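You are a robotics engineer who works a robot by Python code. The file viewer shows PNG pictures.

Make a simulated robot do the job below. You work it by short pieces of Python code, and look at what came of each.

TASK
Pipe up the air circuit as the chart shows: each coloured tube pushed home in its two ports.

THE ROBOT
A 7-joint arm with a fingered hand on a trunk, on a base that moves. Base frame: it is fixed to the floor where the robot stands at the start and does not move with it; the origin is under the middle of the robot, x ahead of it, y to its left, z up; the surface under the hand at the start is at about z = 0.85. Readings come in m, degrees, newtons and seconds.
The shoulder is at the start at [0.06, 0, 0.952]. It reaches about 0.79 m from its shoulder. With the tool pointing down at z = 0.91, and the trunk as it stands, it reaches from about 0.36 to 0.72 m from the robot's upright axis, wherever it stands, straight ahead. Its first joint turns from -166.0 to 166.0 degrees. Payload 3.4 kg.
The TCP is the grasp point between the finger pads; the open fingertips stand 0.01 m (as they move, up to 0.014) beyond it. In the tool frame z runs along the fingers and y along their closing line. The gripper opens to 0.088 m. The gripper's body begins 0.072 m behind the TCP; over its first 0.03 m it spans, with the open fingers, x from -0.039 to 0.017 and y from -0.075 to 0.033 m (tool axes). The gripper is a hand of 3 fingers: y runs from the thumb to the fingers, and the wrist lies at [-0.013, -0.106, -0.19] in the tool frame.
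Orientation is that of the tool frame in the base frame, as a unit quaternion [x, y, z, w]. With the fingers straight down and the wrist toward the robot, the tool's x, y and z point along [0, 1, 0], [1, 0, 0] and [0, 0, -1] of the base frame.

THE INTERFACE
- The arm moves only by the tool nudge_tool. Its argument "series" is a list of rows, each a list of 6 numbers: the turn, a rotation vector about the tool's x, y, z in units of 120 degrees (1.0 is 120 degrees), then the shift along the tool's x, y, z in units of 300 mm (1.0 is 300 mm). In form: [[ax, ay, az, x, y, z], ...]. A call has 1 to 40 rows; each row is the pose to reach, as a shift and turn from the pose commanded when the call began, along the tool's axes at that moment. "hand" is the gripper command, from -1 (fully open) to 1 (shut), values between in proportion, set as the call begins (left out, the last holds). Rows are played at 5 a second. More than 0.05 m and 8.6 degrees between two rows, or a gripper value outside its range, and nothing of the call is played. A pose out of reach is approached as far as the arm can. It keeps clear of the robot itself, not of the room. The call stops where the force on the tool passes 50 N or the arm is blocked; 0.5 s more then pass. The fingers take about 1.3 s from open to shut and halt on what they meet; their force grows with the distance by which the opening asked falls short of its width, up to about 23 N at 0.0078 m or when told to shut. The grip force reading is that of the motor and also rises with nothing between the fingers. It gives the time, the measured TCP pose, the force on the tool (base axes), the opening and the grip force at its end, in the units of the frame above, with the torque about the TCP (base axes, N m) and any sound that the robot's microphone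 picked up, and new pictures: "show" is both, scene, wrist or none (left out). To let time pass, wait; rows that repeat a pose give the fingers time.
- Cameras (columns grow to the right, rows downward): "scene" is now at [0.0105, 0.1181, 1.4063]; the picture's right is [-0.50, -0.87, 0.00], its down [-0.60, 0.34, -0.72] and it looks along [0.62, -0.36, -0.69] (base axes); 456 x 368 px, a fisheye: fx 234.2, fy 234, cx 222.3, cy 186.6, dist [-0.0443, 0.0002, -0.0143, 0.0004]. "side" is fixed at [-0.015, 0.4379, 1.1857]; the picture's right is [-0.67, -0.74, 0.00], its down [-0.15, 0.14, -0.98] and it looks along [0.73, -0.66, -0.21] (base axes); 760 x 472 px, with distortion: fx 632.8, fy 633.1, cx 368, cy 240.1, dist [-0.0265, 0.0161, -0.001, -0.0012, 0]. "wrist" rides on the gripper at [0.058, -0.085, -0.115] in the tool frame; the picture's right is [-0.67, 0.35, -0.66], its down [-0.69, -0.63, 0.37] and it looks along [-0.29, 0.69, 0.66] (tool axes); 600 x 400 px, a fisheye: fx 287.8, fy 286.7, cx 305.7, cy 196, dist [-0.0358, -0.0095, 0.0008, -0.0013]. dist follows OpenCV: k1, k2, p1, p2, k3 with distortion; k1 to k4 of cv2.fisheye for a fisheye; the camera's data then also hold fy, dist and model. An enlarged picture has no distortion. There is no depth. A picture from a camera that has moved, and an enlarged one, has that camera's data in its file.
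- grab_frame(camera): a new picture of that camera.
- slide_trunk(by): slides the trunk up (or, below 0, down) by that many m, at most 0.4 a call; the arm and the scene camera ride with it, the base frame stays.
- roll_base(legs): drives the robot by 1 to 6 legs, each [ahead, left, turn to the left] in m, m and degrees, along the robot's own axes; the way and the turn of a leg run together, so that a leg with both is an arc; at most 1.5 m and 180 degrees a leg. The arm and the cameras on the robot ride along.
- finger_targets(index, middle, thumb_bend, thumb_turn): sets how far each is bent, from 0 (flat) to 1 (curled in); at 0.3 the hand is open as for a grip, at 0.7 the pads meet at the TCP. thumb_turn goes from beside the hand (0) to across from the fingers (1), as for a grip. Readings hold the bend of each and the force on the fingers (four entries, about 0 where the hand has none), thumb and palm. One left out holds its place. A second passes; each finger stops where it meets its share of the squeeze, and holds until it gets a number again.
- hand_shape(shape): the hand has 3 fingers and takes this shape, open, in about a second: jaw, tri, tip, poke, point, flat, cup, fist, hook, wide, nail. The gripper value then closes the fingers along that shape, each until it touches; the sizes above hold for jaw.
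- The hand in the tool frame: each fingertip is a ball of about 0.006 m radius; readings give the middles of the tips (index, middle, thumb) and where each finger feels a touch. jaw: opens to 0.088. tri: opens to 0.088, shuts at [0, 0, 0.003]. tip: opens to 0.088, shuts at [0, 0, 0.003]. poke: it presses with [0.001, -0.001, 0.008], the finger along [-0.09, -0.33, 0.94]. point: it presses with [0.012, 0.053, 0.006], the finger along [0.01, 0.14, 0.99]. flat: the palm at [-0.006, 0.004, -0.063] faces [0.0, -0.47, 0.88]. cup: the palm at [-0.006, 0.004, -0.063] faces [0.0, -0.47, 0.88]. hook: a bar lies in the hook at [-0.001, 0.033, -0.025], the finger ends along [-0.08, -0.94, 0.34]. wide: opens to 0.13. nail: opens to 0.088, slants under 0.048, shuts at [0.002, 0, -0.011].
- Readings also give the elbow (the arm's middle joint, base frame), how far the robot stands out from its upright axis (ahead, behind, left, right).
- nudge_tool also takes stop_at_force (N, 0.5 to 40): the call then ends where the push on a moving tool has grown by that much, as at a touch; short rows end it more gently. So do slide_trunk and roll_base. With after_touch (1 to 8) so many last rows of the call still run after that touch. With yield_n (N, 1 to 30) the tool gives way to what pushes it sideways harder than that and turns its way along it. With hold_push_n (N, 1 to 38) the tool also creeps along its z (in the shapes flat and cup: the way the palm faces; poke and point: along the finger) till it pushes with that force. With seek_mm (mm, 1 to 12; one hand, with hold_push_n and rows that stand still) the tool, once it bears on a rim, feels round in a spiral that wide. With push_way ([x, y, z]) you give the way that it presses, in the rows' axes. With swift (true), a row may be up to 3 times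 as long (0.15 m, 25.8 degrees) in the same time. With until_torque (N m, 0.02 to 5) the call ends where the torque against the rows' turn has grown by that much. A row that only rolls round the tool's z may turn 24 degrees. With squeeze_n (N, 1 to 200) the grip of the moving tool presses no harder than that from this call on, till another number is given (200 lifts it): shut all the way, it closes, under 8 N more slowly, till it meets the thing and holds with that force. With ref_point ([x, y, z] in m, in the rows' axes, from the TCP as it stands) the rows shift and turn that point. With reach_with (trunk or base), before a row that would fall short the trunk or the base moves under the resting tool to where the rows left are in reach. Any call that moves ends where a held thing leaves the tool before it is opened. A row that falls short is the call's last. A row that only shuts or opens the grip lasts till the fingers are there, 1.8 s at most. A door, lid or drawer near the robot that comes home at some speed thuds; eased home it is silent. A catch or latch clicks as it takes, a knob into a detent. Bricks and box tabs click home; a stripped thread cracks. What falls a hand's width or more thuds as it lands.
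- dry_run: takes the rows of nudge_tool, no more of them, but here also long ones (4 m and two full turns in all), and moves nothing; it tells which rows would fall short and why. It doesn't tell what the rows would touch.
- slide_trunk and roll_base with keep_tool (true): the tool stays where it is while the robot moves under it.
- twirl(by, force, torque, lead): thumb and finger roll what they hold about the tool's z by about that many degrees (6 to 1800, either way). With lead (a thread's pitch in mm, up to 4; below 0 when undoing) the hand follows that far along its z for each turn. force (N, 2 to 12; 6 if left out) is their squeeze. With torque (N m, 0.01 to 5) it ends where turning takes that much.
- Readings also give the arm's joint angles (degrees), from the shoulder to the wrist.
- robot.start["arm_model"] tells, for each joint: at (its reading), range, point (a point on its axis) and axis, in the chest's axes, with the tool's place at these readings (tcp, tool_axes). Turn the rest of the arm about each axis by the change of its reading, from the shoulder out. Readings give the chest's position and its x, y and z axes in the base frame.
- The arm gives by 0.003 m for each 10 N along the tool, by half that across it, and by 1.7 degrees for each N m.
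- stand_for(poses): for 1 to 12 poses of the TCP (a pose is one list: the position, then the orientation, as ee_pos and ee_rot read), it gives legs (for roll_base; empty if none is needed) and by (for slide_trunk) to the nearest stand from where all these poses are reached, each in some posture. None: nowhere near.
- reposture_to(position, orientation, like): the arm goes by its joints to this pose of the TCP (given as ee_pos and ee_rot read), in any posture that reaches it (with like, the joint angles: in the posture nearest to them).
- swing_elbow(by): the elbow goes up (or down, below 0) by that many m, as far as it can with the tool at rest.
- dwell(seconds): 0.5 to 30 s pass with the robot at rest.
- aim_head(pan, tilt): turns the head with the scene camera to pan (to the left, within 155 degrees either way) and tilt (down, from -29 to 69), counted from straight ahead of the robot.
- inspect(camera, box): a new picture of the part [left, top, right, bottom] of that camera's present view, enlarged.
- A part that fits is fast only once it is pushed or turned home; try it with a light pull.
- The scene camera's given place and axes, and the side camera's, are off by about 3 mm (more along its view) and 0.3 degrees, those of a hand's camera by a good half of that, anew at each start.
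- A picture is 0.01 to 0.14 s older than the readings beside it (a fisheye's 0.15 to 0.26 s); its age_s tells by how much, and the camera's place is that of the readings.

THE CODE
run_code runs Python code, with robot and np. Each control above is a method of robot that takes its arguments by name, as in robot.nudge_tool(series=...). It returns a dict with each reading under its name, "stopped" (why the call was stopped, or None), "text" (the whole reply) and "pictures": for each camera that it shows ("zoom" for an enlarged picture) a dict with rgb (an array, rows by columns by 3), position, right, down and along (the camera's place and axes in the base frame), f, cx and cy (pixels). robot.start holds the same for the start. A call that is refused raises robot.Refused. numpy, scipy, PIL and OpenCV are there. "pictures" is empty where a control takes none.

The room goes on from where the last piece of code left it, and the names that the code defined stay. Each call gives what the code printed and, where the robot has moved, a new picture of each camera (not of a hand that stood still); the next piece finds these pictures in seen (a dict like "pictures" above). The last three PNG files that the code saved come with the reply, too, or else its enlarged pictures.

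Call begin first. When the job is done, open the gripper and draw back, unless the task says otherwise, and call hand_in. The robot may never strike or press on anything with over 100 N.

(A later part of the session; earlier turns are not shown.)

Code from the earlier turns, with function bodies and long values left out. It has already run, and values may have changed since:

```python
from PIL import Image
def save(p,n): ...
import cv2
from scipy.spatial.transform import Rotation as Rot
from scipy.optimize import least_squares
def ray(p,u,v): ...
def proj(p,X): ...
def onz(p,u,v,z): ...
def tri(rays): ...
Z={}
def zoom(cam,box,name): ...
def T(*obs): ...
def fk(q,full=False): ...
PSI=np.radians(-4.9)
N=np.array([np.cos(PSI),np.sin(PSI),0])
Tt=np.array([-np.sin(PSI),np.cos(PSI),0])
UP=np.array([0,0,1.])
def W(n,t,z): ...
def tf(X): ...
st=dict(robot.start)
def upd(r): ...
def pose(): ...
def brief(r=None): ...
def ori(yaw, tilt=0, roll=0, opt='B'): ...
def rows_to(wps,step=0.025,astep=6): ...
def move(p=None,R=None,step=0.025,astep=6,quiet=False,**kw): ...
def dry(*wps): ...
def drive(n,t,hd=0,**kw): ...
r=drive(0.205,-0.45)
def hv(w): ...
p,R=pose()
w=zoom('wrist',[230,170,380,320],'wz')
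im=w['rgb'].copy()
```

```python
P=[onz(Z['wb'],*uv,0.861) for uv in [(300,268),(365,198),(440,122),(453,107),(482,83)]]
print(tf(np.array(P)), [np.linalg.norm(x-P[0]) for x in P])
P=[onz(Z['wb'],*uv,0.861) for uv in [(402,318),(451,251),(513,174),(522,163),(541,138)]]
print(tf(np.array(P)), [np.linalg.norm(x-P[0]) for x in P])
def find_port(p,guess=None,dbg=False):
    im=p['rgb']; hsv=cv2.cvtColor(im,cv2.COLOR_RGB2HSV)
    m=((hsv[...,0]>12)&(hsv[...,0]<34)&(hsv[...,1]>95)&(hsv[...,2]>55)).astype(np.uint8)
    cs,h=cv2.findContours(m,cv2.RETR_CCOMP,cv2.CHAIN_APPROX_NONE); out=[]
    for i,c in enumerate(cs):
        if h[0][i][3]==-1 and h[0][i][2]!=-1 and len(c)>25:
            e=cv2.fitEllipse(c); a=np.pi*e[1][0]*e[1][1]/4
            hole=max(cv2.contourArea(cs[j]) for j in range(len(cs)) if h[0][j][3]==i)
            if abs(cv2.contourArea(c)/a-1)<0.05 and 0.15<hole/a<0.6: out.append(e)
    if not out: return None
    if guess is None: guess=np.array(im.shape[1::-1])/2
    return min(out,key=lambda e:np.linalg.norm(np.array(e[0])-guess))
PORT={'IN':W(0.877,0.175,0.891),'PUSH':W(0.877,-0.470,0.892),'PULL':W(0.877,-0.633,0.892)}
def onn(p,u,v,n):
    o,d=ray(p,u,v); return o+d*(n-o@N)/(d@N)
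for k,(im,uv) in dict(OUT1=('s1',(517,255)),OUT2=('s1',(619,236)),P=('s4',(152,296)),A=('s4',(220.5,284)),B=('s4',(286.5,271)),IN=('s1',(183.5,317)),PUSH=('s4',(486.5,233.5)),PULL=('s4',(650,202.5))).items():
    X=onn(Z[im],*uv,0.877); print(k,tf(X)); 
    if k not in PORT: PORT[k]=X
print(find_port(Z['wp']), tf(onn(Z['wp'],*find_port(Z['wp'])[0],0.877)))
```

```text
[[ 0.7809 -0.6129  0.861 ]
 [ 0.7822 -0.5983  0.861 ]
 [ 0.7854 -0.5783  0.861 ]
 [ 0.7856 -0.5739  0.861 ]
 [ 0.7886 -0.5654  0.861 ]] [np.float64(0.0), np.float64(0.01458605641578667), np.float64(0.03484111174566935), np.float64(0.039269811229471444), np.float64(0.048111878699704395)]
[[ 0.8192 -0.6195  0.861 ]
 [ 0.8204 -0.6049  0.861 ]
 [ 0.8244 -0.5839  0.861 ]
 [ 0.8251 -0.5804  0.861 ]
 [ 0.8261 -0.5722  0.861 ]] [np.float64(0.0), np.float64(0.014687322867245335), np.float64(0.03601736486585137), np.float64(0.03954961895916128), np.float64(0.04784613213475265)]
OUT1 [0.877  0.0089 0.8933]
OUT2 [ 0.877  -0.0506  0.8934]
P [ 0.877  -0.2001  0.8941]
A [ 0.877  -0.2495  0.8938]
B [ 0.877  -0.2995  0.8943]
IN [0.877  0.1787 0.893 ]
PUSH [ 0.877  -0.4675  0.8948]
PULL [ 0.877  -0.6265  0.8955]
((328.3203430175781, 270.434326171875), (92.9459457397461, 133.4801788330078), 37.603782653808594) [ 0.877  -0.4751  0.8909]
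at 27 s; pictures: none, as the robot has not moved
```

```python
OBS=[]
def campose(cam):
    return robot.grab_frame(camera=cam)['pictures'][cam]
def look_ports(cam='wrist',names=None,maxd=0.45,store=True):
    f=campose(cam); H,Wd=f['rgb'].shape[:2]; p,R=pose(); res={}
    for k in (names or PORT):
        X=PORT[k]; d=X-f['position']; D=np.linalg.norm(d)
        if D>maxd or d@f['along']/D<0.6 or d@N/D<0.3: continue
        u=proj(f,X); h=max(f['f']*0.025/D,25)
        if not(h<u[0]<Wd-h and h<u[1]<H-h): continue
        z=robot.inspect(camera=cam,box=[int(u[0]-h),int(u[1]-h),int(u[0]+h),int(u[1]+h)])['pictures']['zoom']
        e=find_port(z,proj(z,X))
        if e is None: continue
        Y=onn(z,*e[0],X@N)
        if np.linalg.norm(Y-X)>0.02: continue
        o,dd=ray(z,*e[0]); res[k]=tf(Y)
        if store: OBS.append(dict(cam=cam,k=k,o=o,d=dd,p=p,R=R,base=tuple(st['robot x, y, heading']),e=e,f=z['f']))
    print(cam,res); return res
look_ports(); look_ports('side',maxd=2)
for (n,t,z),R in [((0.77,-0.60,0.97),ori(0,20)),((0.76,-0.58,0.96),ori(-45,10)),((0.76,-0.60,0.95),ori(-90,10)),((0.76,-0.42,0.95),ori(-90,0)),((0.76,-0.32,0.95),ori(-90,0)),((0.74,-0.34,0.96),ori(50,10,opt='A')),((0.76,-0.36,0.96),ori(10,25,opt='A'))]:
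    move(W(n,t,z),R); look_ports()
```

```text
wrist {'PUSH': array([ 0.877 , -0.4751,  0.8909]), 'P': array([ 0.877 , -0.2143,  0.8909])}
side {'IN': array([0.877 , 0.1785, 0.8934]), 'PUSH': array([ 0.877 , -0.4682,  0.8951]), 'PULL': array([ 0.877 , -0.6268,  0.8955]), 'OUT1': array([0.877 , 0.009 , 0.8939]), 'OUT2': array([ 0.877 , -0.0507,  0.894 ]), 'P': array([ 0.877 , -0.2   ,  0.8944]), 'A': array([ 0.877 , -0.2497,  0.8945]), 'B': array([ 0.877 , -0.2994,  0.8946])}
ntz [ 0.772  -0.6009  0.9703] F [ 0.3 -0.9 -0.8] w 0.0308 gf 0.0 q [  26.   49.   -9.   37.   48.   98. -123.] stop None
wrist {'PULL': array([ 0.877 , -0.6331,  0.8907])}
ntz [ 0.7594 -0.5804  0.9617] F [-1.   0.4  0.5] w 0.0308 gf 0.0 q [ 10.  26. -20.  75.  46.  65. -90.] stop None
wrist {'PUSH': array([ 0.877 , -0.4787,  0.8933]), 'B': array([ 0.877 , -0.3147,  0.8941])}
ntz [ 0.759  -0.6003  0.9505] F [-1.1  0.9  0.3] w 0.0308 gf 0.1 q [ -9.  19. -34.  90.  24.  38. -37.] stop None
wrist {'PUSH': array([ 0.877 , -0.4791,  0.8913])}
ntz [ 0.7603 -0.4177  0.9498] F [ 0.1 -0.1 -0.3] w 0.0308 gf 0.0 q [-34.  15. -37.  95.  13.  36.  -6.] stop None
wrist {'PULL': array([ 0.877 , -0.6292,  0.8904]), 'A': array([ 0.877 , -0.259 ,  0.8913]), 'B': array([ 0.877 , -0.3076,  0.8912])}
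ntz [ 0.762  -0.3223  0.9512] F [-0.1  0.5 -0.1] w 0.0308 gf 0.1 q [-46.  19. -37.  89.   4.  39.  13.] stop None
wrist {'P': array([ 0.877 , -0.2059,  0.8897]), 'A': array([ 0.877 , -0.255 ,  0.8895]), 'B': array([ 0.877 , -0.3042,  0.8894])}
ntz [ 0.7394 -0.3385  0.9601] F [-0.5  1.   0.9] w 0.0308 gf 0.0 q [-69.  20. -58.  94. -11.  46.  66.] stop None
wrist {'PUSH': array([ 0.877 , -0.4783,  0.8866]), 'P': array([ 0.877 , -0.2095,  0.8918]), 'A': array([ 0.877 , -0.2587,  0.8908]), 'B': array([ 0.877 , -0.308 ,  0.8899])}
ntz [ 0.7609 -0.3621  0.959 ] F [0.  0.7 0.1] w 0.0308 gf 0.1 q [-71.  37. -67.  86.  -6.  57. 106.] stop None
wrist {'PUSH': array([ 0.877 , -0.4758,  0.887 ]), 'B': array([ 0.877 , -0.3064,  0.889 ])}
at 41 s; pictures: scene, wrist, side, 080_zoom.png, 081_zoom.png, 082_zoom.png
```

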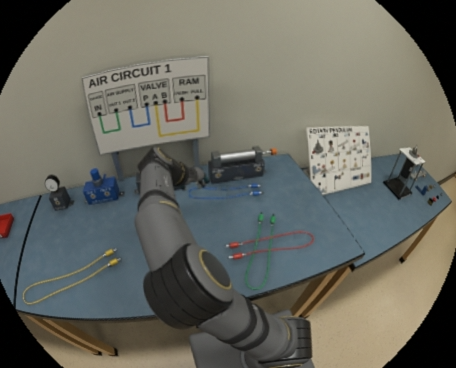

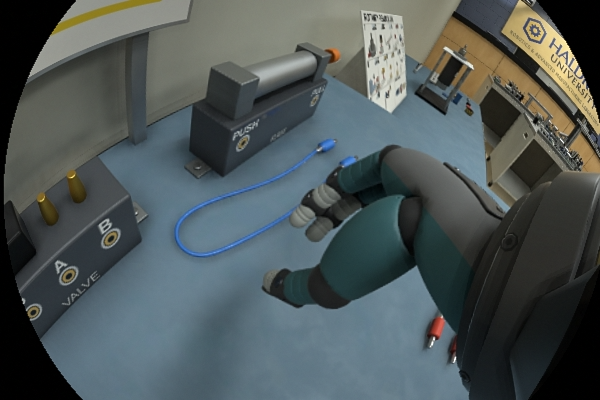

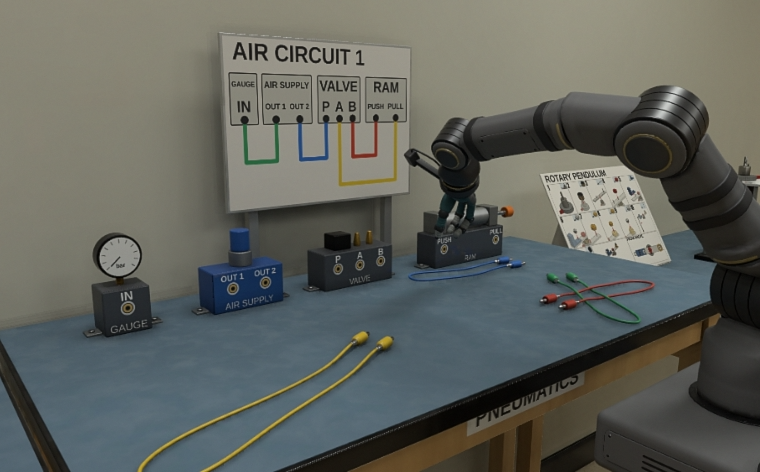

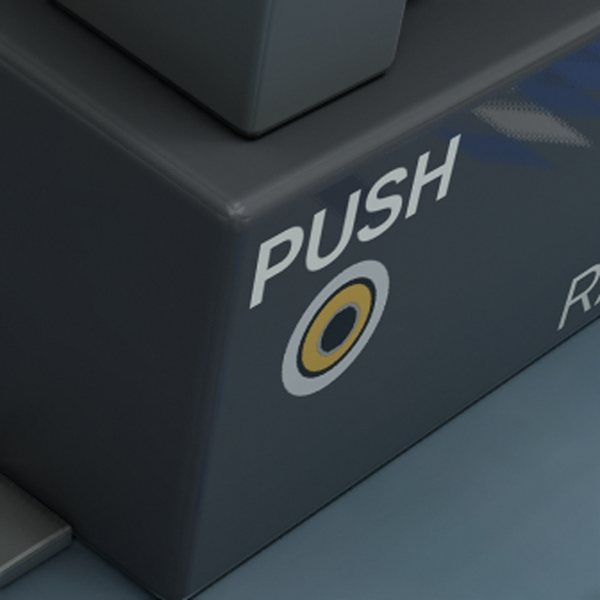

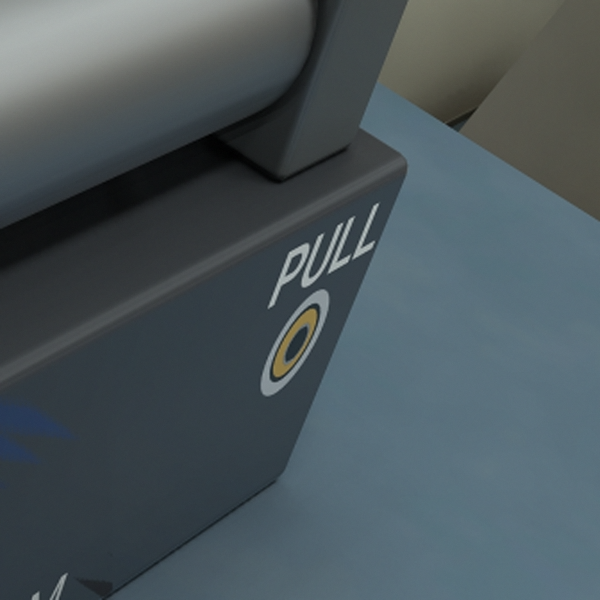

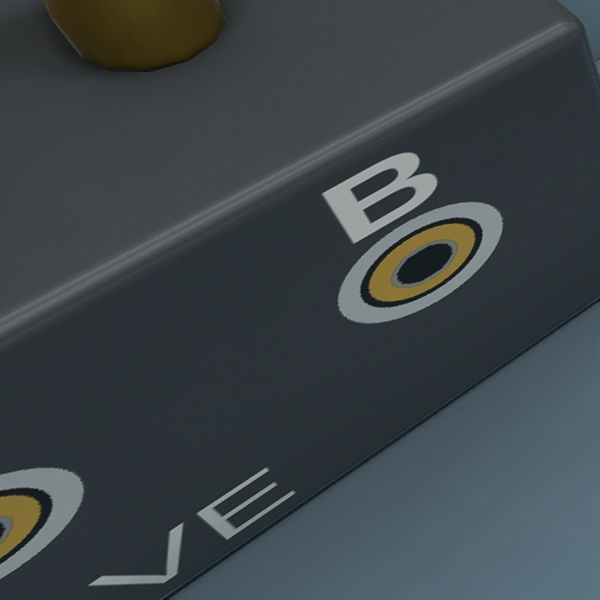

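```python
def ba(obs,verbose=True):
    ks=sorted({o['k'] for o in obs}); 
    def res(x,raw=False):
        out=[]
        for o in obs:
            X=x[6+3*ks.index(o['k']):][:3]
            oo=o['o']+o['R']@x[:3]; d=o['R']@Rot.from_rotvec(x[3:6]).apply(o['R'].T@o['d'])
            v=X-oo; out.append((v-d*(v@d))/0.001)
        if raw: return out
        return np.concatenate(out+[x[:3]/0.002,x[3:6]/np.radians(0.25)]+[(x[6+3*i:][:3]-PORT[k])/0.02 for i,k in enumerate(ks)])
    x0=np.concatenate([np.zeros(6)]+[PORT[k] for k in ks]); s=least_squares(res,x0)
    if verbose:
        print('dt',s.x[:3],'dr',np.degrees(s.x[3:6]))
        for i,k in enumerate(ks): print(k,tf(s.x[6+3*i:][:3]))
        for o,r in zip(obs,res(s.x,True)): print(o['k'],tf(o['p']).round(2),tf(r).round(1))
    return s.x,ks
x,ks=ba([o for o in OBS if o['cam']=='wrist'])
for o in OBS:
    if o['cam']=='wrist': print(o['R'].T@(o['o']-o['p']))
```

```text
dt [ 0.001  -0.0027 -0.0003] dr [ 0.1271 -0.0364 -0.4721]
A [ 0.8791 -0.2534  0.8858]
B [ 0.8801 -0.3037  0.8855]
P [ 0.8818 -0.2022  0.883 ]
PULL [ 0.8814 -0.6336  0.8858]
PUSH [ 0.8797 -0.4751  0.8863]
PUSH [ 0.78 -0.47  0.96] [-0.4  0.1 -0.5]
P [ 0.78 -0.47  0.96] [ 0.3 -0.1  0.3]
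PULL [ 0.77 -0.6   0.97] [0.1 0.  0.1]
PUSH [ 0.76 -0.58  0.96] [-0.7  0.  -0.9]
B [ 0.76 -0.58  0.96] [-0.8  0.2 -0.6]
PUSH [ 0.76 -0.6   0.95] [0.3 0.1 0.4]
PULL [ 0.76 -0.42  0.95] [-0.1 -0.  -0.1]
A [ 0.76 -0.42  0.95] [ 0.  -0.1 -0. ]
B [ 0.76 -0.42  0.95] [ 0.2 -0.4  0.1]
P [ 0.76 -0.32  0.95] [ 0.7 -1.1  0.4]
A [ 0.76 -0.32  0.95] [ 0.6 -1.2  0.6]
B [ 0.76 -0.32  0.95] [ 0.6 -1.1  0.9]
PUSH [ 0.74 -0.34  0.96] [1.4 0.6 0.6]
P [ 0.74 -0.34  0.96] [-1.   1.2 -0.6]
A [ 0.74 -0.34  0.96] [-0.6  1.3 -0.6]
B [ 0.74 -0.34  0.96] [ 0.1  1.5 -0.2]
PUSH [ 0.76 -0.36  0.96] [-0.6 -0.8  0.4]
B [ 0.76 -0.36  0.96] [-0.1 -0.2 -0. ]
[ 0.0571 -0.0858 -0.1146]
[ 0.0571 -0.0858 -0.1146]
[ 0.0599 -0.085  -0.1139]
[ 0.0576 -0.0852 -0.1155]
[ 0.0576 -0.0852 -0.1155]
[ 0.0584 -0.0849 -0.1137]
[ 0.0568 -0.0846 -0.1142]
[ 0.0568 -0.0846 -0.1142]
[ 0.0568 -0.0846 -0.1142]
[ 0.0587 -0.086  -0.1147]
[ 0.0587 -0.086  -0.1147]
[ 0.0587 -0.086  -0.1147]
[ 0.0563 -0.0835 -0.1145]
[ 0.0563 -0.0835 -0.1145]
[ 0.0563 -0.0835 -0.1145]
[ 0.0563 -0.0835 -0.1145]
[ 0.0564 -0.0857 -0.114 ]
[ 0.0564 -0.0857 -0.114 ]
at 41 s; pictures: none, as the robot has not moved
```

```python
f=campose('wrist'); 
def camM(f): return np.stack([f['right'],f['down'],f['along']],1)
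for i in range(6):
    r=upd(robot.nudge_tool(series=[[0,0,0,0,0,-0.01/0.3],[0,0,0,0,0,0],[0,0,0,0,0,0]],show='wrist'))
    f=campose('wrist'); p,R=pose()
    res=look_ports(names=['B'],store=False)
    print(tf(p),tf(f['position']),st['ee_rot'],st['chest position'],st['joint angles'],np.degrees(Rot.from_matrix(R.T@camM(f)).as_rotvec()))
```

```text
wrist {'B': array([ 0.877 , -0.3055,  0.8876])}
[ 0.7612 -0.362   0.9589] [ 0.7495 -0.2767  1.0859] [0.976, 0.046, 0.214, -0.01] [0.1593, -0.4652, 0.9523] [-71.3, 36.8, -67.3, 86.2, -6.5, 57.4, 105.9] [-41.5941  46.9685 130.7911]
wrist {'B': array([ 0.877 , -0.305 ,  0.8871])}
[ 0.7596 -0.361   0.9591] [ 0.7487 -0.2757  1.0863] [0.976, 0.046, 0.214, -0.01] [0.1593, -0.4652, 0.9523] [-71.4, 36.7, -67.4, 86.1, -6.5, 57.6, 106.0] [-41.6359  47.0092 130.8125]
wrist {'B': array([ 0.877 , -0.3064,  0.8872])}
[ 0.7585 -0.3613  0.9598] [ 0.7474 -0.2774  1.087 ] [0.976, 0.046, 0.214, -0.01] [0.1593, -0.4652, 0.9523] [-71.6, 36.6, -67.5, 86.4, -6.7, 57.4, 106.0] [-41.6072  47.1022 130.909 ]
wrist {'B': array([ 0.877 , -0.3066,  0.8869])}
[ 0.7582 -0.3612  0.9598] [ 0.7471 -0.2772  1.0869] [0.976, 0.046, 0.214, -0.01] [0.1593, -0.4652, 0.9523] [-71.6, 36.5, -67.5, 86.5, -6.7, 57.4, 106.1] [-41.598   47.1095 130.9156]
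wrist {'B': array([ 0.877 , -0.3053,  0.8882])}
[ 0.7592 -0.3616  0.9582] [ 0.7482 -0.2772  1.0872] [0.976, 0.046, 0.214, -0.01] [0.1593, -0.4652, 0.9523] [-71.3, 36.6, -67.3, 86.4, -6.6, 57.3, 106.0] [-41.6372  46.938  130.8671]
wrist {'B': array([ 0.877 , -0.3062,  0.8873])}
[ 0.7577 -0.3617  0.9577] [ 0.748  -0.277   1.0863] [0.976, 0.045, 0.214, -0.009] [0.1593, -0.4652, 0.9523] [-71.7, 36.5, -67.5, 86.6, -6.8, 57.4, 106.1] [-41.6108  46.921  130.8799]
at 47 s; pictures: scene, wrist, side, 100_zoom.png, 104_zoom.png, 108_zoom.png
```

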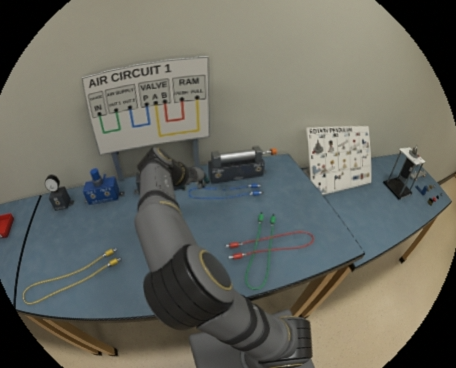

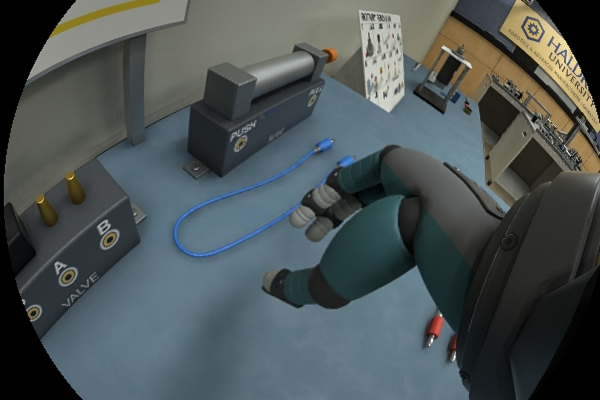

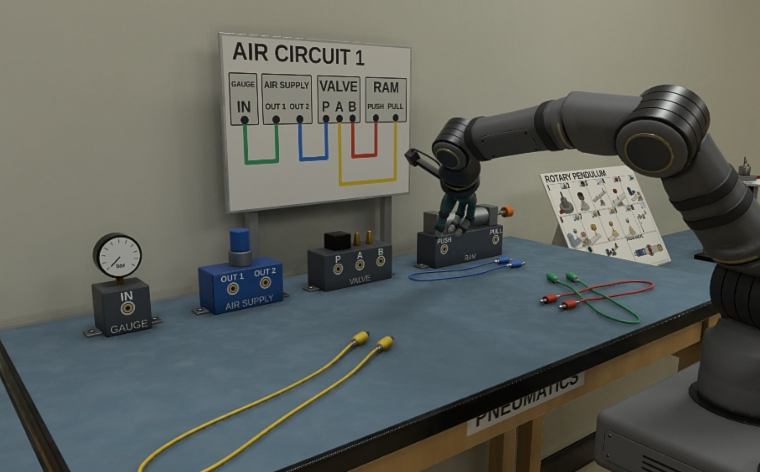

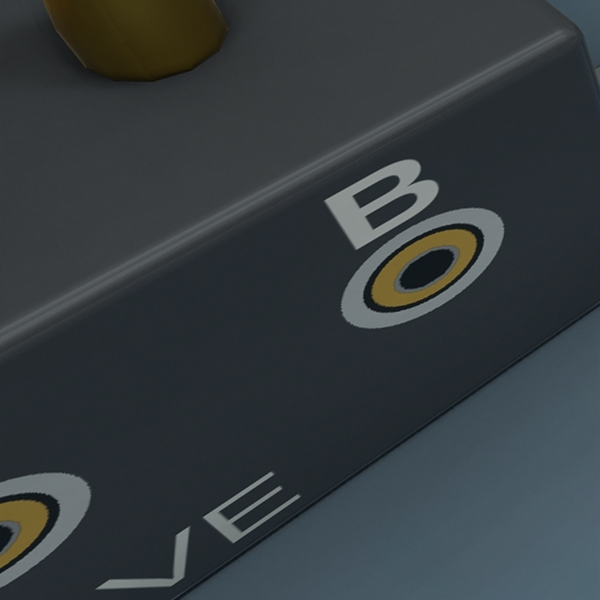

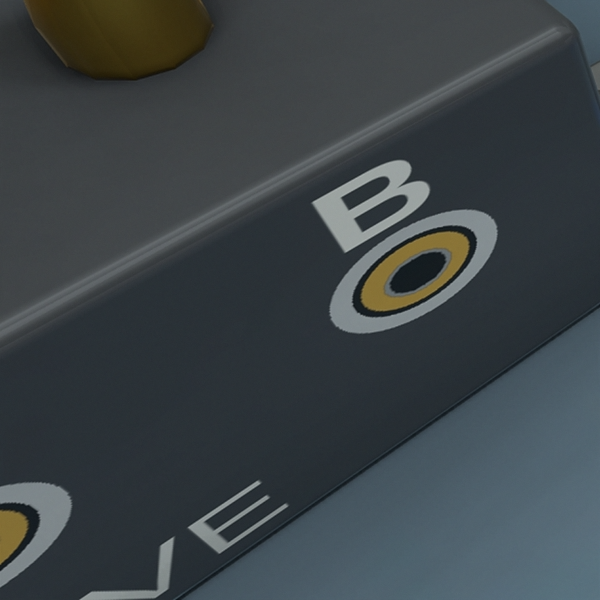

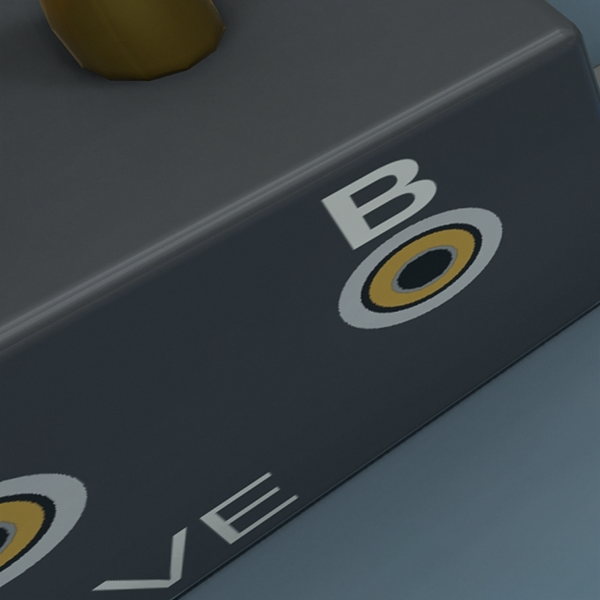

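```python
CAL=dict(dt=x[:3].copy(),dr=x[3:6].copy())
for i,k in enumerate(ks): PORT[k]=x[6+3*i:][:3].copy()
def cal(f):
    p,R=pose(); g=dict(f); M=R@Rot.from_rotvec(CAL['dr']).as_matrix()@R.T
    g['position']=np.array(f['position'])+R@CAL['dt']
    for a in('right','down','along'): g[a]=M@np.array(f[a])
    g['tp']=p; g['tR']=R
    return g
def zat(cam,X,size,name=None):
    f=campose(cam); H,Wd=f['rgb'].shape[:2]
    if cam=='wrist': f=cal(f)
    u=proj(f,X); h=f['f']*size/2/np.linalg.norm(X-f['position']); hv_=h*(0.62 if cam=='side' else 1)
    box=[max(0,int(u[0]-h)),max(0,int(u[1]-hv_)),min(Wd,int(u[0]+h)),min(H,int(u[1]+hv_))]
    z=robot.inspect(camera=cam,box=box)['pictures']['zoom']
    if cam=='wrist': z=cal(z)
    if name: Z[name]=z; save(z,name+'.png')
    return z
move(W(0.76,-0.42,0.97),ori(-90,10))
move(W(0.80,-0.56,0.93),ori(-98,15)); print(st['elbow'])
zat('wrist',W(0.805,-0.59,0.858),0.11,'a1')
move(W(0.822,-0.59,0.90),ori(-98,15))
zat('wrist',W(0.805,-0.59,0.858),0.11,'a2')
zat('side',W(0.815,-0.59,0.89),0.2,'a3');
```

```text
ntz [ 0.7604 -0.4194  0.9707] F [ 0.3 -0.4  0.8] w 0.0308 gf 0.0 q [-41.  16. -40.  91.  -2.  40.   3.] stop None
ntz [ 0.7993 -0.5595  0.9294] F [-0.8 -0.2  0.4] w 0.0308 gf 0.1 q [-19.  29. -37.  82.   8.  36. -10.] stop None
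[0.3691, -0.454, 1.1651]
ntz [ 0.8235 -0.5909  0.9012] F [0.3 0.2 0.8] w 0.0308 gf 0.0 q [-11.  36. -32.  77.  13.  34. -15.] stop None
at 53 s; pictures: scene, wrist, side, a1.png, a2.png, a3.png
```

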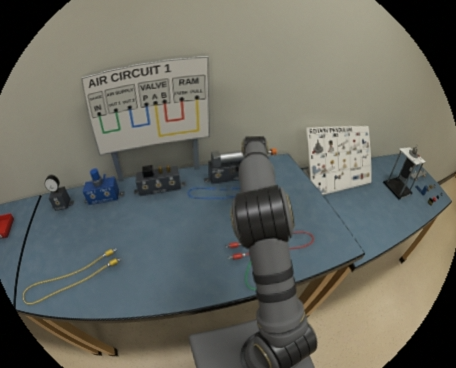

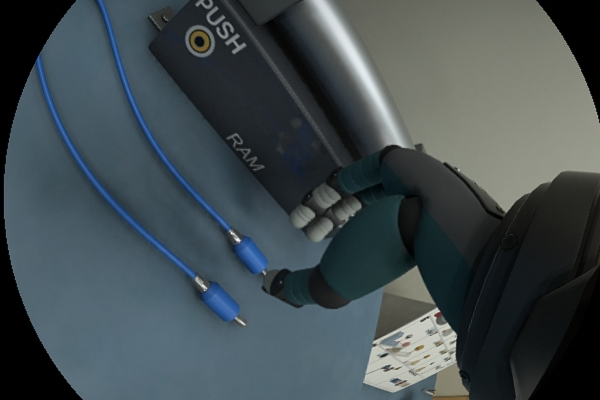

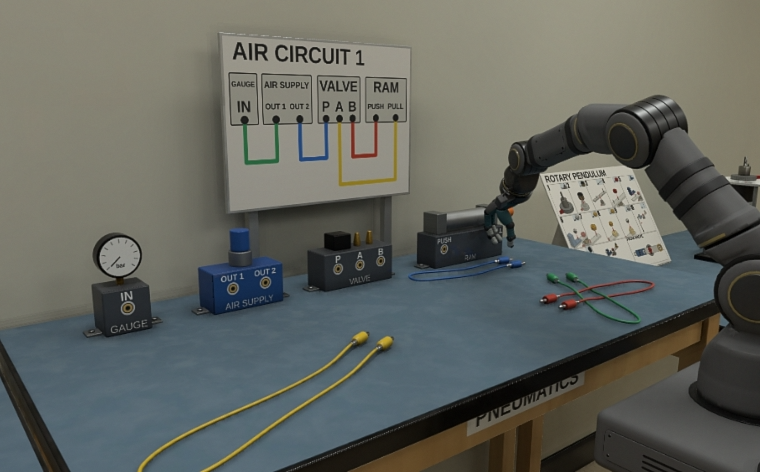

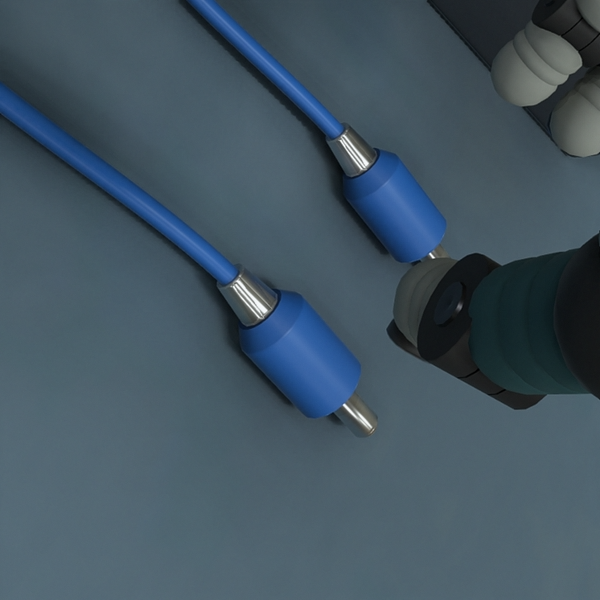

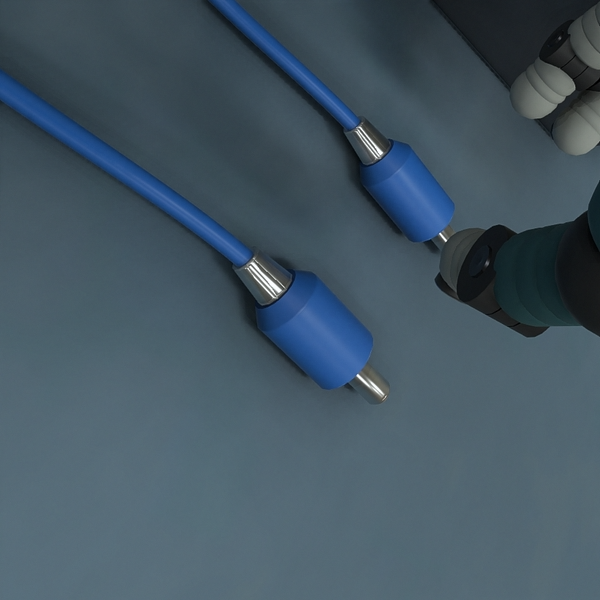

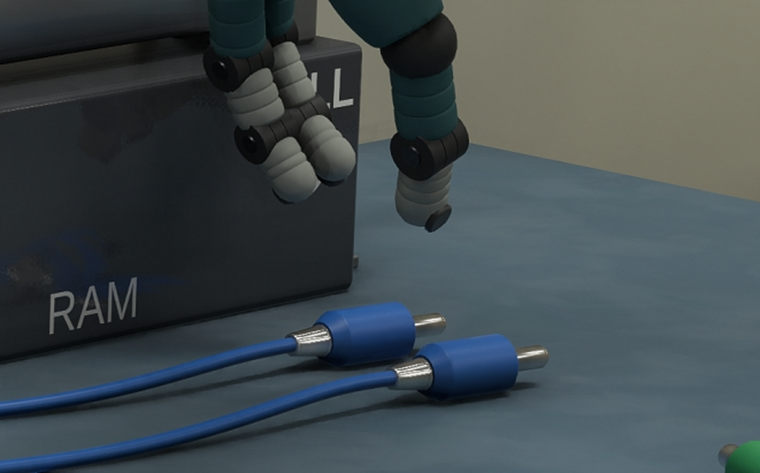

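```python
def cmask(im,col):
    hsv=cv2.cvtColor(cv2.GaussianBlur(im,(3,3),0),cv2.COLOR_RGB2HSV); h,s,v=[hsv[...,i].astype(int) for i in range(3)]
    if col=='blue': m=(h>102)&(h<120)&(s>135)&(v>35)
    if col=='green': m=(h>55)&(h<84)&(s>110)&(v>22)
    if col=='red': m=((h<10)|(h>170))&(s>110)&(v>25)
    if col=='yellow': m=(h>17)&(h<34)&(s>130)&(v>35)
    m=cv2.morphologyEx(m.astype(np.uint8),cv2.MORPH_CLOSE,np.ones((3,3),np.uint8))
    return m
DIM=dict(r=0.008,L1=0.021,L2=0.025,r2=0.0055,pin=0.015)
def frame_of(d):
    a=np.cross(UP,d); a/=np.linalg.norm(a); return a,np.cross(d,a)
def plug_pts(F,d,D):
    a,b=frame_of(d); th=np.linspace(0,2*np.pi,40,endpoint=False); c=np.outer(np.cos(th),a)+np.outer(np.sin(th),b)
    return np.vstack([F-d*s+c*r for s,r in [(0,D['r']-0.0008),(0.0008,D['r']),(D['L1'],D['r']),(D['L2'],D['r2'])]])
def sdist(hull,pts):
    A=hull;B=np.roll(hull,-1,0);E=B-A;Ln=np.linalg.norm(E,axis=1);ok=Ln>1e-6;A,E,Ln=A[ok],E[ok],Ln[ok]
    nrm=np.stack([E[:,1],-E[:,0]],1)/Ln[:,None]
    if ((hull.mean(0)-A[0])@nrm[0])>0: nrm=-nrm
    return ((pts[:,None,:]-A[None])*nrm[None]).sum(2).max(1)
def hull_of(p,F,d,D):
    u=proj(p,plug_pts(F,d,D)); idx=cv2.convexHull(u.astype(np.float32),returnPoints=False)[:,0]; return u[idx]
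def dirof(yaw,pitch=0):
    a=PSI+np.radians(yaw); b=np.radians(pitch); return np.array([np.cos(a)*np.cos(b),np.sin(a)*np.cos(b),np.sin(b)])
def contour(p,col,C):
    m=cmask(p['rgb'],col); sc=p['f']/((C-p['position'])@p['along'])
    k=max(3,int(sc*0.002))|1
    m=cv2.morphologyEx(m,cv2.MORPH_OPEN,cv2.getStructuringElement(cv2.MORPH_ELLIPSE,(k,k)))
    cs,_=cv2.findContours(m,cv2.RETR_EXTERNAL,cv2.CHAIN_APPROX_NONE); u=proj(p,C)
    cs=[c for c in cs if cv2.distanceTransform(cv2.drawContours(np.zeros_like(m),[c],-1,1,-1),cv2.DIST_L2,3).max()>sc*0.003]
    c=min(cs,key=lambda c:np.linalg.norm(c[:,0].mean(0)-u))
    # keep only outline points on the convex hull (occluded edges are concave)
    hl=cv2.convexHull(c)[:,0].astype(float); pts=c[:,0].astype(float); pts=pts[sdist(hl,pts)>-1.5]
    return pts[np.linspace(0,len(pts)-1,120).astype(int)],sc
def fit_plug(ims,col,F0,yaw0,z=None,pitch0=0,freedim=False,name=None,zs=0.0003,ps=3):
    C=F0-dirof(yaw0,pitch0)*0.012; cs=[contour(p,col,C) for p in ims]
    def unpack(x):
        D=dict(DIM)
        if freedim: D.update(r=x[5]/1000,L1=x[6]/1000,L2=x[7]/1000,r2=x[8]/1000)
        return x[:3]/1000,dirof(x[3],x[4]),D
    def res(x,c):
        F,d,D=unpack(x); out=[]
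        for p,(pts,sc) in zip(ims,cs):
            e=(sdist(hull_of(p,F,d,D),pts)+0.5)/sc*1000/0.2
            e=np.where(e<0,-c*np.sqrt(np.log1p((e/c)**2)),e); out.append(e/3)
        out.append([(x[4]-pitch0)/ps])
        if z is not None: out.append([(F[2]-z)/zs])
        return np.concatenate(out)
    best=None
    for dy in (0,-25,25):
        # start from the blob's centre
        if len(ims)==1 or z is not None: Cc=onz(ims[0],*cs[0][0].mean(0),z if z is not None else F0[2])
        else: Cc=C
        x=np.r_[(Cc+dirof(yaw0+dy,pitch0)*0.012)*1000,yaw0+dy,pitch0]
        if freedim: x=np.r_[x,[DIM[k]*1000 for k in('r','L1','L2','r2')]]
        for c in (20,3,1): s=least_squares(res,x,args=(c,),diff_step=1e-5); x=s.x
        if best is None or s.cost<best.cost: best=s
    x=best.x; F,d,D=unpack(x); tiles=[]
    for p,(pts,sc) in zip(ims,cs):
        im=p['rgb'].copy(); cv2.polylines(im,[np.round(hull_of(p,F,d,D)).astype(np.int32)],True,(255,255,255),1)
        for q in pts[::2]: cv2.circle(im,(int(q[0]),int(q[1])),1,(255,0,255),-1)
        u=proj(p,F+d*D['pin']); cv2.drawMarker(im,(int(u[0]),int(u[1])),(0,255,255),cv2.MARKER_CROSS,10)
        tiles.append(cv2.resize(im,(int(im.shape[1]*500/im.shape[0]),500)))
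    if name: Image.fromarray(np.hstack(tiles)).save(name+'.png')
    print('F',tf(F),'yaw %.1f pitch %.1f cost %.1f'%(x[3],x[4],best.cost),D if freedim else '')
    return F,x[3],x[4]
fit_plug([Z['a1'],Z['a2']],'blue',W(0.823,-0.605,0.857),-98,freedim=True,name='f1')
fit_plug([Z['a1'],Z['a2']],'blue',W(0.784,-0.60,0.857),-98,freedim=True,name='f2')
for n,uv in [('a1',(410,0))]: pass
```

```text
F [ 0.809  -0.5911  0.8789] yaw -99.2 pitch -0.0 cost 12.6 {'r': np.float64(0.006369780905343266), 'L1': np.float64(0.018632719892967473), 'L2': np.float64(0.020644428678877287), 'r2': np.float64(0.005230160439631733), 'pin': 0.015}
F [ 0.7808 -0.5987  0.8628] yaw -98.8 pitch -0.7 cost 13.1 {'r': np.float64(0.007060140530282305), 'L1': np.float64(0.02107796770661934), 'L2': np.float64(0.024005521627299194), 'r2': np.float64(0.005646785316242599), 'pin': 0.015}
at 53 s; pictures: f1.png, f2.png
```

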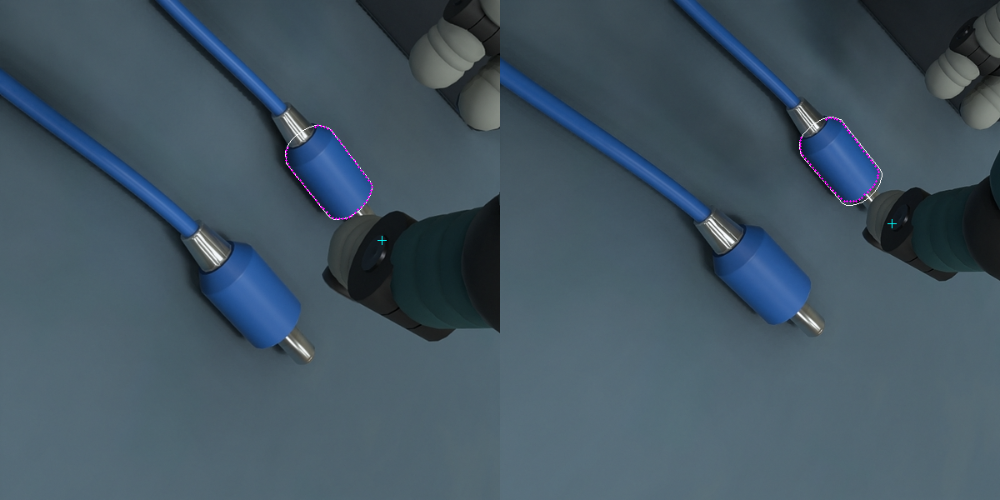

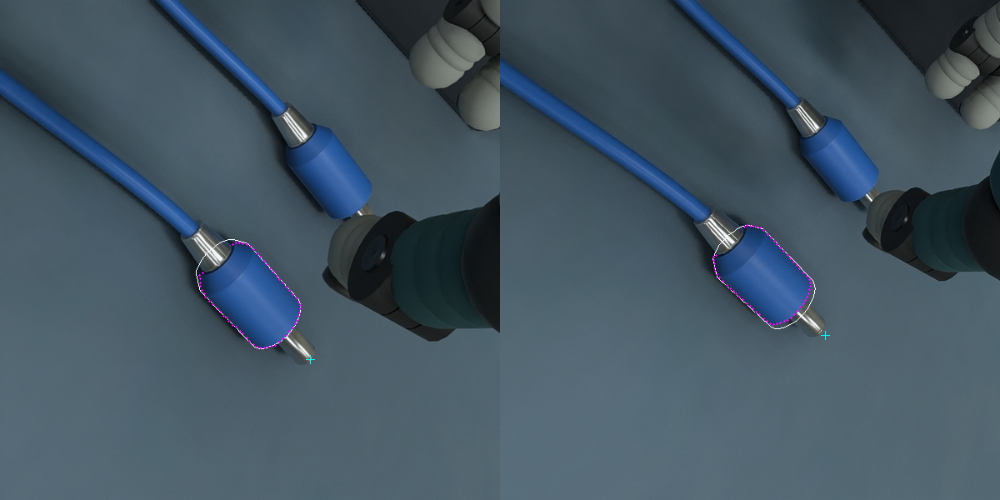

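```python
move(W(0.80,-0.58,0.93),ori(-90,0))
move(W(0.70,-0.50,0.875),ori(-90,0))
zat('wrist',W(0.805,-0.59,0.858),0.11,'a4')
r=move(W(0.70,-0.50,0.85),None,step=0.002,stop_at_force=2); print(r['text'])
zat('side',W(0.70,-0.50,0.87),0.15,'a3');
move(W(0.70,-0.50,0.92));
```

```text
ntz [ 0.8001 -0.5801  0.9309] F [-1.1 -0.4 -0.1] w 0.0309 gf 0.1 q [  5.  28. -18.  78.  29.  42. -35.] stop None
ntz [ 0.6997 -0.4989  0.8746] F [ 0.4 -0.2 -0.2] w 0.0309 gf 0.1 q [ -5.   7. -16. 117.  24.  21. -30.] stop None
ntz [ 0.7001 -0.4996  0.8597] F [ 0.6 -0.2  0.7] w 0.0316 gf 0.1 q [ -4.   8. -15. 118.  27.  20. -33.] stop stopped in row 10: the force on the tool changed by as much as was asked; the commanded pose now lies on the row's line, as far along as the tool got
time: 58.5
ee_pos: [0.6549, -0.5576, 0.8597]
ee_rot: [0.737, 0.676, 0.002, -0.003]
contact_force: [0.6, -0.3, 0.7]
moment: [0.02, -0.04, 0.0]
grip_width: 0.0316
grip_force: 0.1
shape: jaw
bend: [0.56, 0.55, 0.56, 1.0]
finger forces: [0.8, 0.0, 0.0, 0.0, 0.0, 0.0]
fingertips: [[0.0055, 0.0212, 0.0027], [-0.0091, 0.0222, 0.0026], [-0.0002, -0.0226, 0.0038]]
touch: [[0.0079, 0.0232, 0.0103], -, -]
joint angles: [-3.8, 8.4, -15.3, 117.9, 27.2, 19.5, -33.4]
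elbow: [0.2908, -0.4814, 1.2049]
joints allow a turn about the tool's z of: [0.0, -150.0]
trunk travel left (down, up): [-0.425, 0.165]
robot x, y, heading: [0.1599, -0.4661, -5.1]
stands out: [0.554, 0.276, 0.281, 0.27]
chest position: [0.159, -0.4657, 0.9522]
chest axes: [[0.9964, -0.0849, 0.0004], [0.0849, 0.9964, -0.0005], [-0.0004, 0.0005, 1.0]]
head pan, tilt: [-14.9, 40.1]
stopped in row 10: the force on the tool changed by as much as was asked; the commanded pose now lies on the row's line, as far along as the tool got
ntz [ 0.6996 -0.4995  0.9204] F [ 0.2 -0.3  0.1] w 0.0317 gf 0.0 q [ -7.   3. -18. 112.  15.  29. -21.] stop None
at 60 s; pictures: scene, wrist, side, a4.png, a3.png
```

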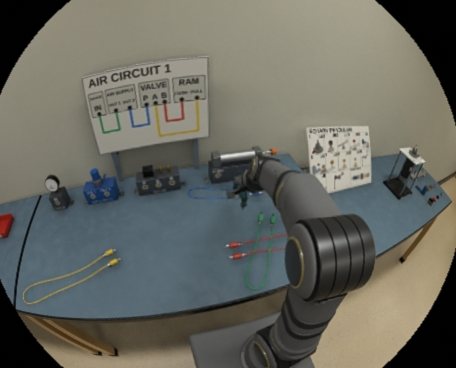

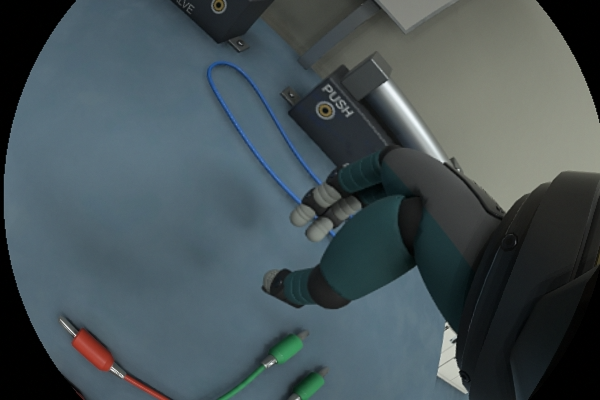

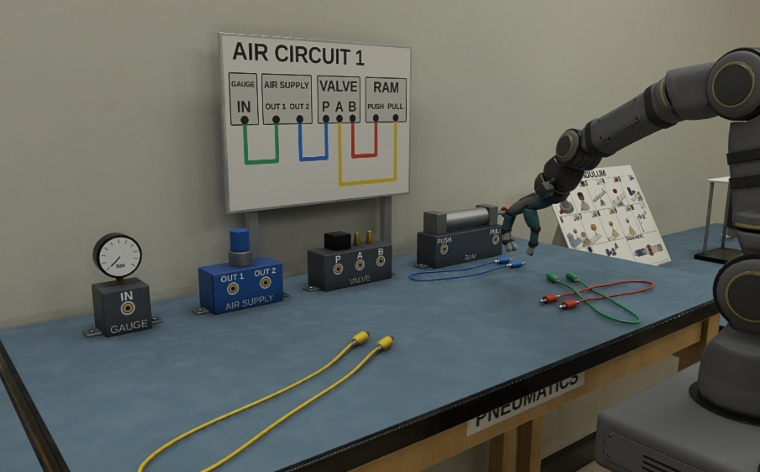

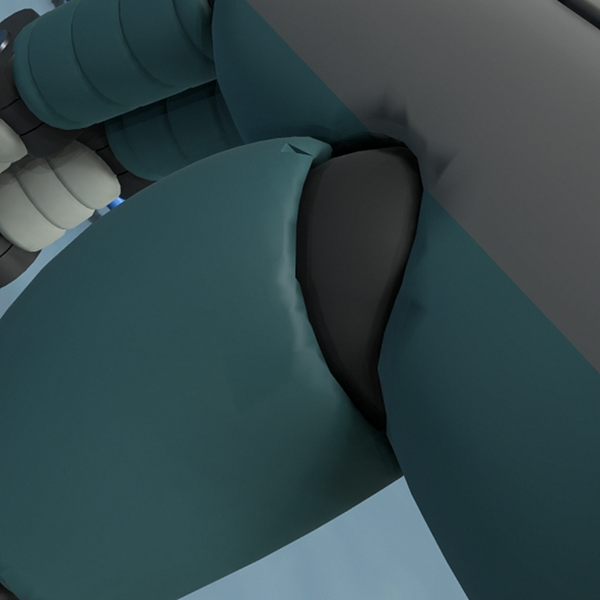

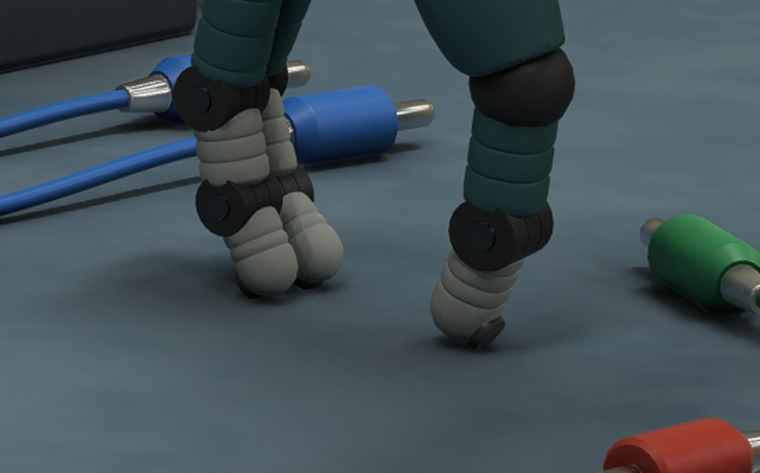

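```python
ZT=0.8495
fit_plug([Z['a1']],'blue',W(0.784,-0.60,0.857),-98,z=0.857,freedim=True,name='f1',ps=0.3)
fit_plug([Z['a2']],'blue',W(0.784,-0.60,0.857),-98,z=0.857,freedim=True,ps=0.3)
fit_plug([Z['a1']],'blue',W(0.823,-0.605,0.857),-98,z=0.857,freedim=True,ps=0.3)
fit_plug([Z['a2']],'blue',W(0.823,-0.605,0.857),-98,z=0.857,freedim=True,ps=0.3)
z=zoom('side',[440,300,760,472],'a3')
S=campose('side')
for n in (0.43,0.45,0.47): print('apron',tf(onn(S,470,433,n)),tf(onn(S,600,385,n)))
for n in (0.40,0.42): print('plate',tf(onn(S,598,415,n)))
```

```text
F [ 0.7827 -0.6035  0.857 ] yaw -99.2 pitch -0.0 cost 2.3 {'r': np.float64(0.007402039328162734), 'L1': np.float64(0.021075432499933815), 'L2': np.float64(0.023034479074783204), 'r2': np.float64(0.006254516549375128), 'pin': 0.015}
F [ 0.7824 -0.6016  0.857 ] yaw -99.4 pitch -0.0 cost 1.4 {'r': np.float64(0.007272720158008679), 'L1': np.float64(0.02067083346865228), 'L2': np.float64(0.023150876003930072), 'r2': np.float64(0.006010495359690179), 'pin': 0.015}
F [ 0.8214 -0.6102  0.857 ] yaw -99.5 pitch 0.0 cost 1.8 {'r': np.float64(0.007405162239855758), 'L1': np.float64(0.021192366100090985), 'L2': np.float64(0.023220812949157323), 'r2': np.float64(0.006351296396470479), 'pin': 0.015}
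F [ 0.8206 -0.6081  0.857 ] yaw -99.3 pitch -0.0 cost 2.1 {'r': np.float64(0.007343682717089748), 'L1': np.float64(0.021052351853065848), 'L2': np.float64(0.02333089814873031), 'r2': np.float64(0.006006210835081498), 'pin': 0.015}
apron [ 0.43   -0.0855  0.7993] [ 0.43   -0.3604  0.7843]
apron [ 0.45   -0.1071  0.7833] [ 0.45   -0.3934  0.7677]
apron [ 0.47   -0.1287  0.7673] [ 0.47   -0.4264  0.751 ]
plate [ 0.4    -0.3125  0.7636]
plate [ 0.42   -0.3455  0.7449]
at 60 s; pictures: f1.png, a3.png
```

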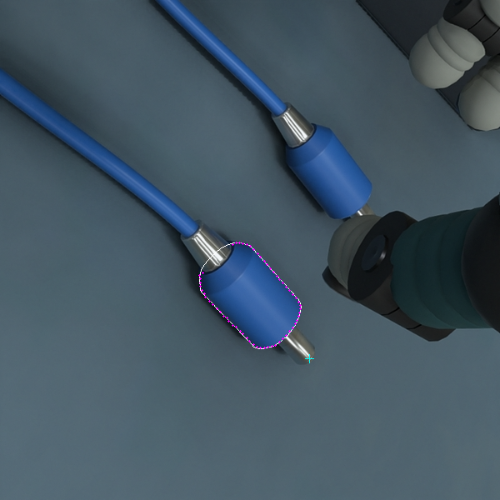

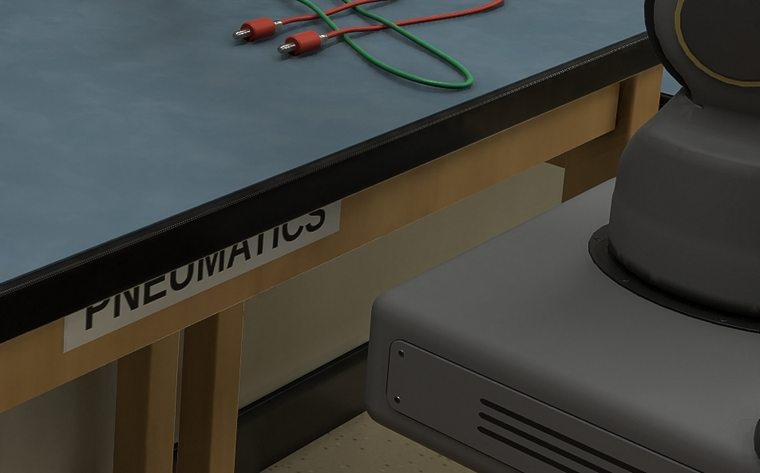

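```python
DIM.update(r=0.0074,L1=0.021,L2=0.0233,r2=0.006,pin=0.015)
ZP=ZT+0.0075
smp=[(o['R'].T@(o['o']-o['p'])) for o in OBS if o['cam']=='wrist']
CT0=np.unique(np.round(smp,5),axis=0).mean(0); CR0=Rot.from_rotvec(np.radians([-41.61,47.01,130.86])).as_matrix(); print(CT0)
def cal(f):
    p,R=pose(); g=dict(f); M=R@Rot.from_rotvec(CAL['dr']).as_matrix()@CR0
    g['position']=p+R@(CT0+CAL['dt'])
    g['right'],g['down'],g['along']=M.T
    g['tp']=p; g['tR']=R; return g
move(W(0.70,-0.40,0.95),ori(-90,0))
p,R=pose(); z=zat('wrist',p+R@np.array([0,0.005,0.003]),0.055,'ft'); im=z['rgb'].copy()
for f in st['fingertips']:
    X=p+R@np.array(f); 
    v=X-z['position']; v/=np.linalg.norm(v); a,b=frame_of(v); th=np.linspace(0,6.28,40)
    u=proj(z,X+0.0062*(np.outer(np.cos(th),a)+np.outer(np.sin(th),b))); cv2.polylines(im,[np.round(u).astype(np.int32)],True,(0,255,255),1)
Image.fromarray(im).resize((1000,1000)).save('ft.png'); print(st['fingertips'])
```

```text
[ 0.0576 -0.0851 -0.1144]
ntz [ 0.7008 -0.4006  0.9499] F [ 0.3  0.2 -0.4] w 0.0317 gf 0.0 q [-16.   0. -10. 110.  -8.  34.  11.] stop None
[[0.0049, 0.0222, 0.0044], [-0.0091, 0.0222, 0.0026], [-0.0002, -0.0226, 0.0038]]
at 61 s; pictures: scene, wrist, side, ft.png
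```

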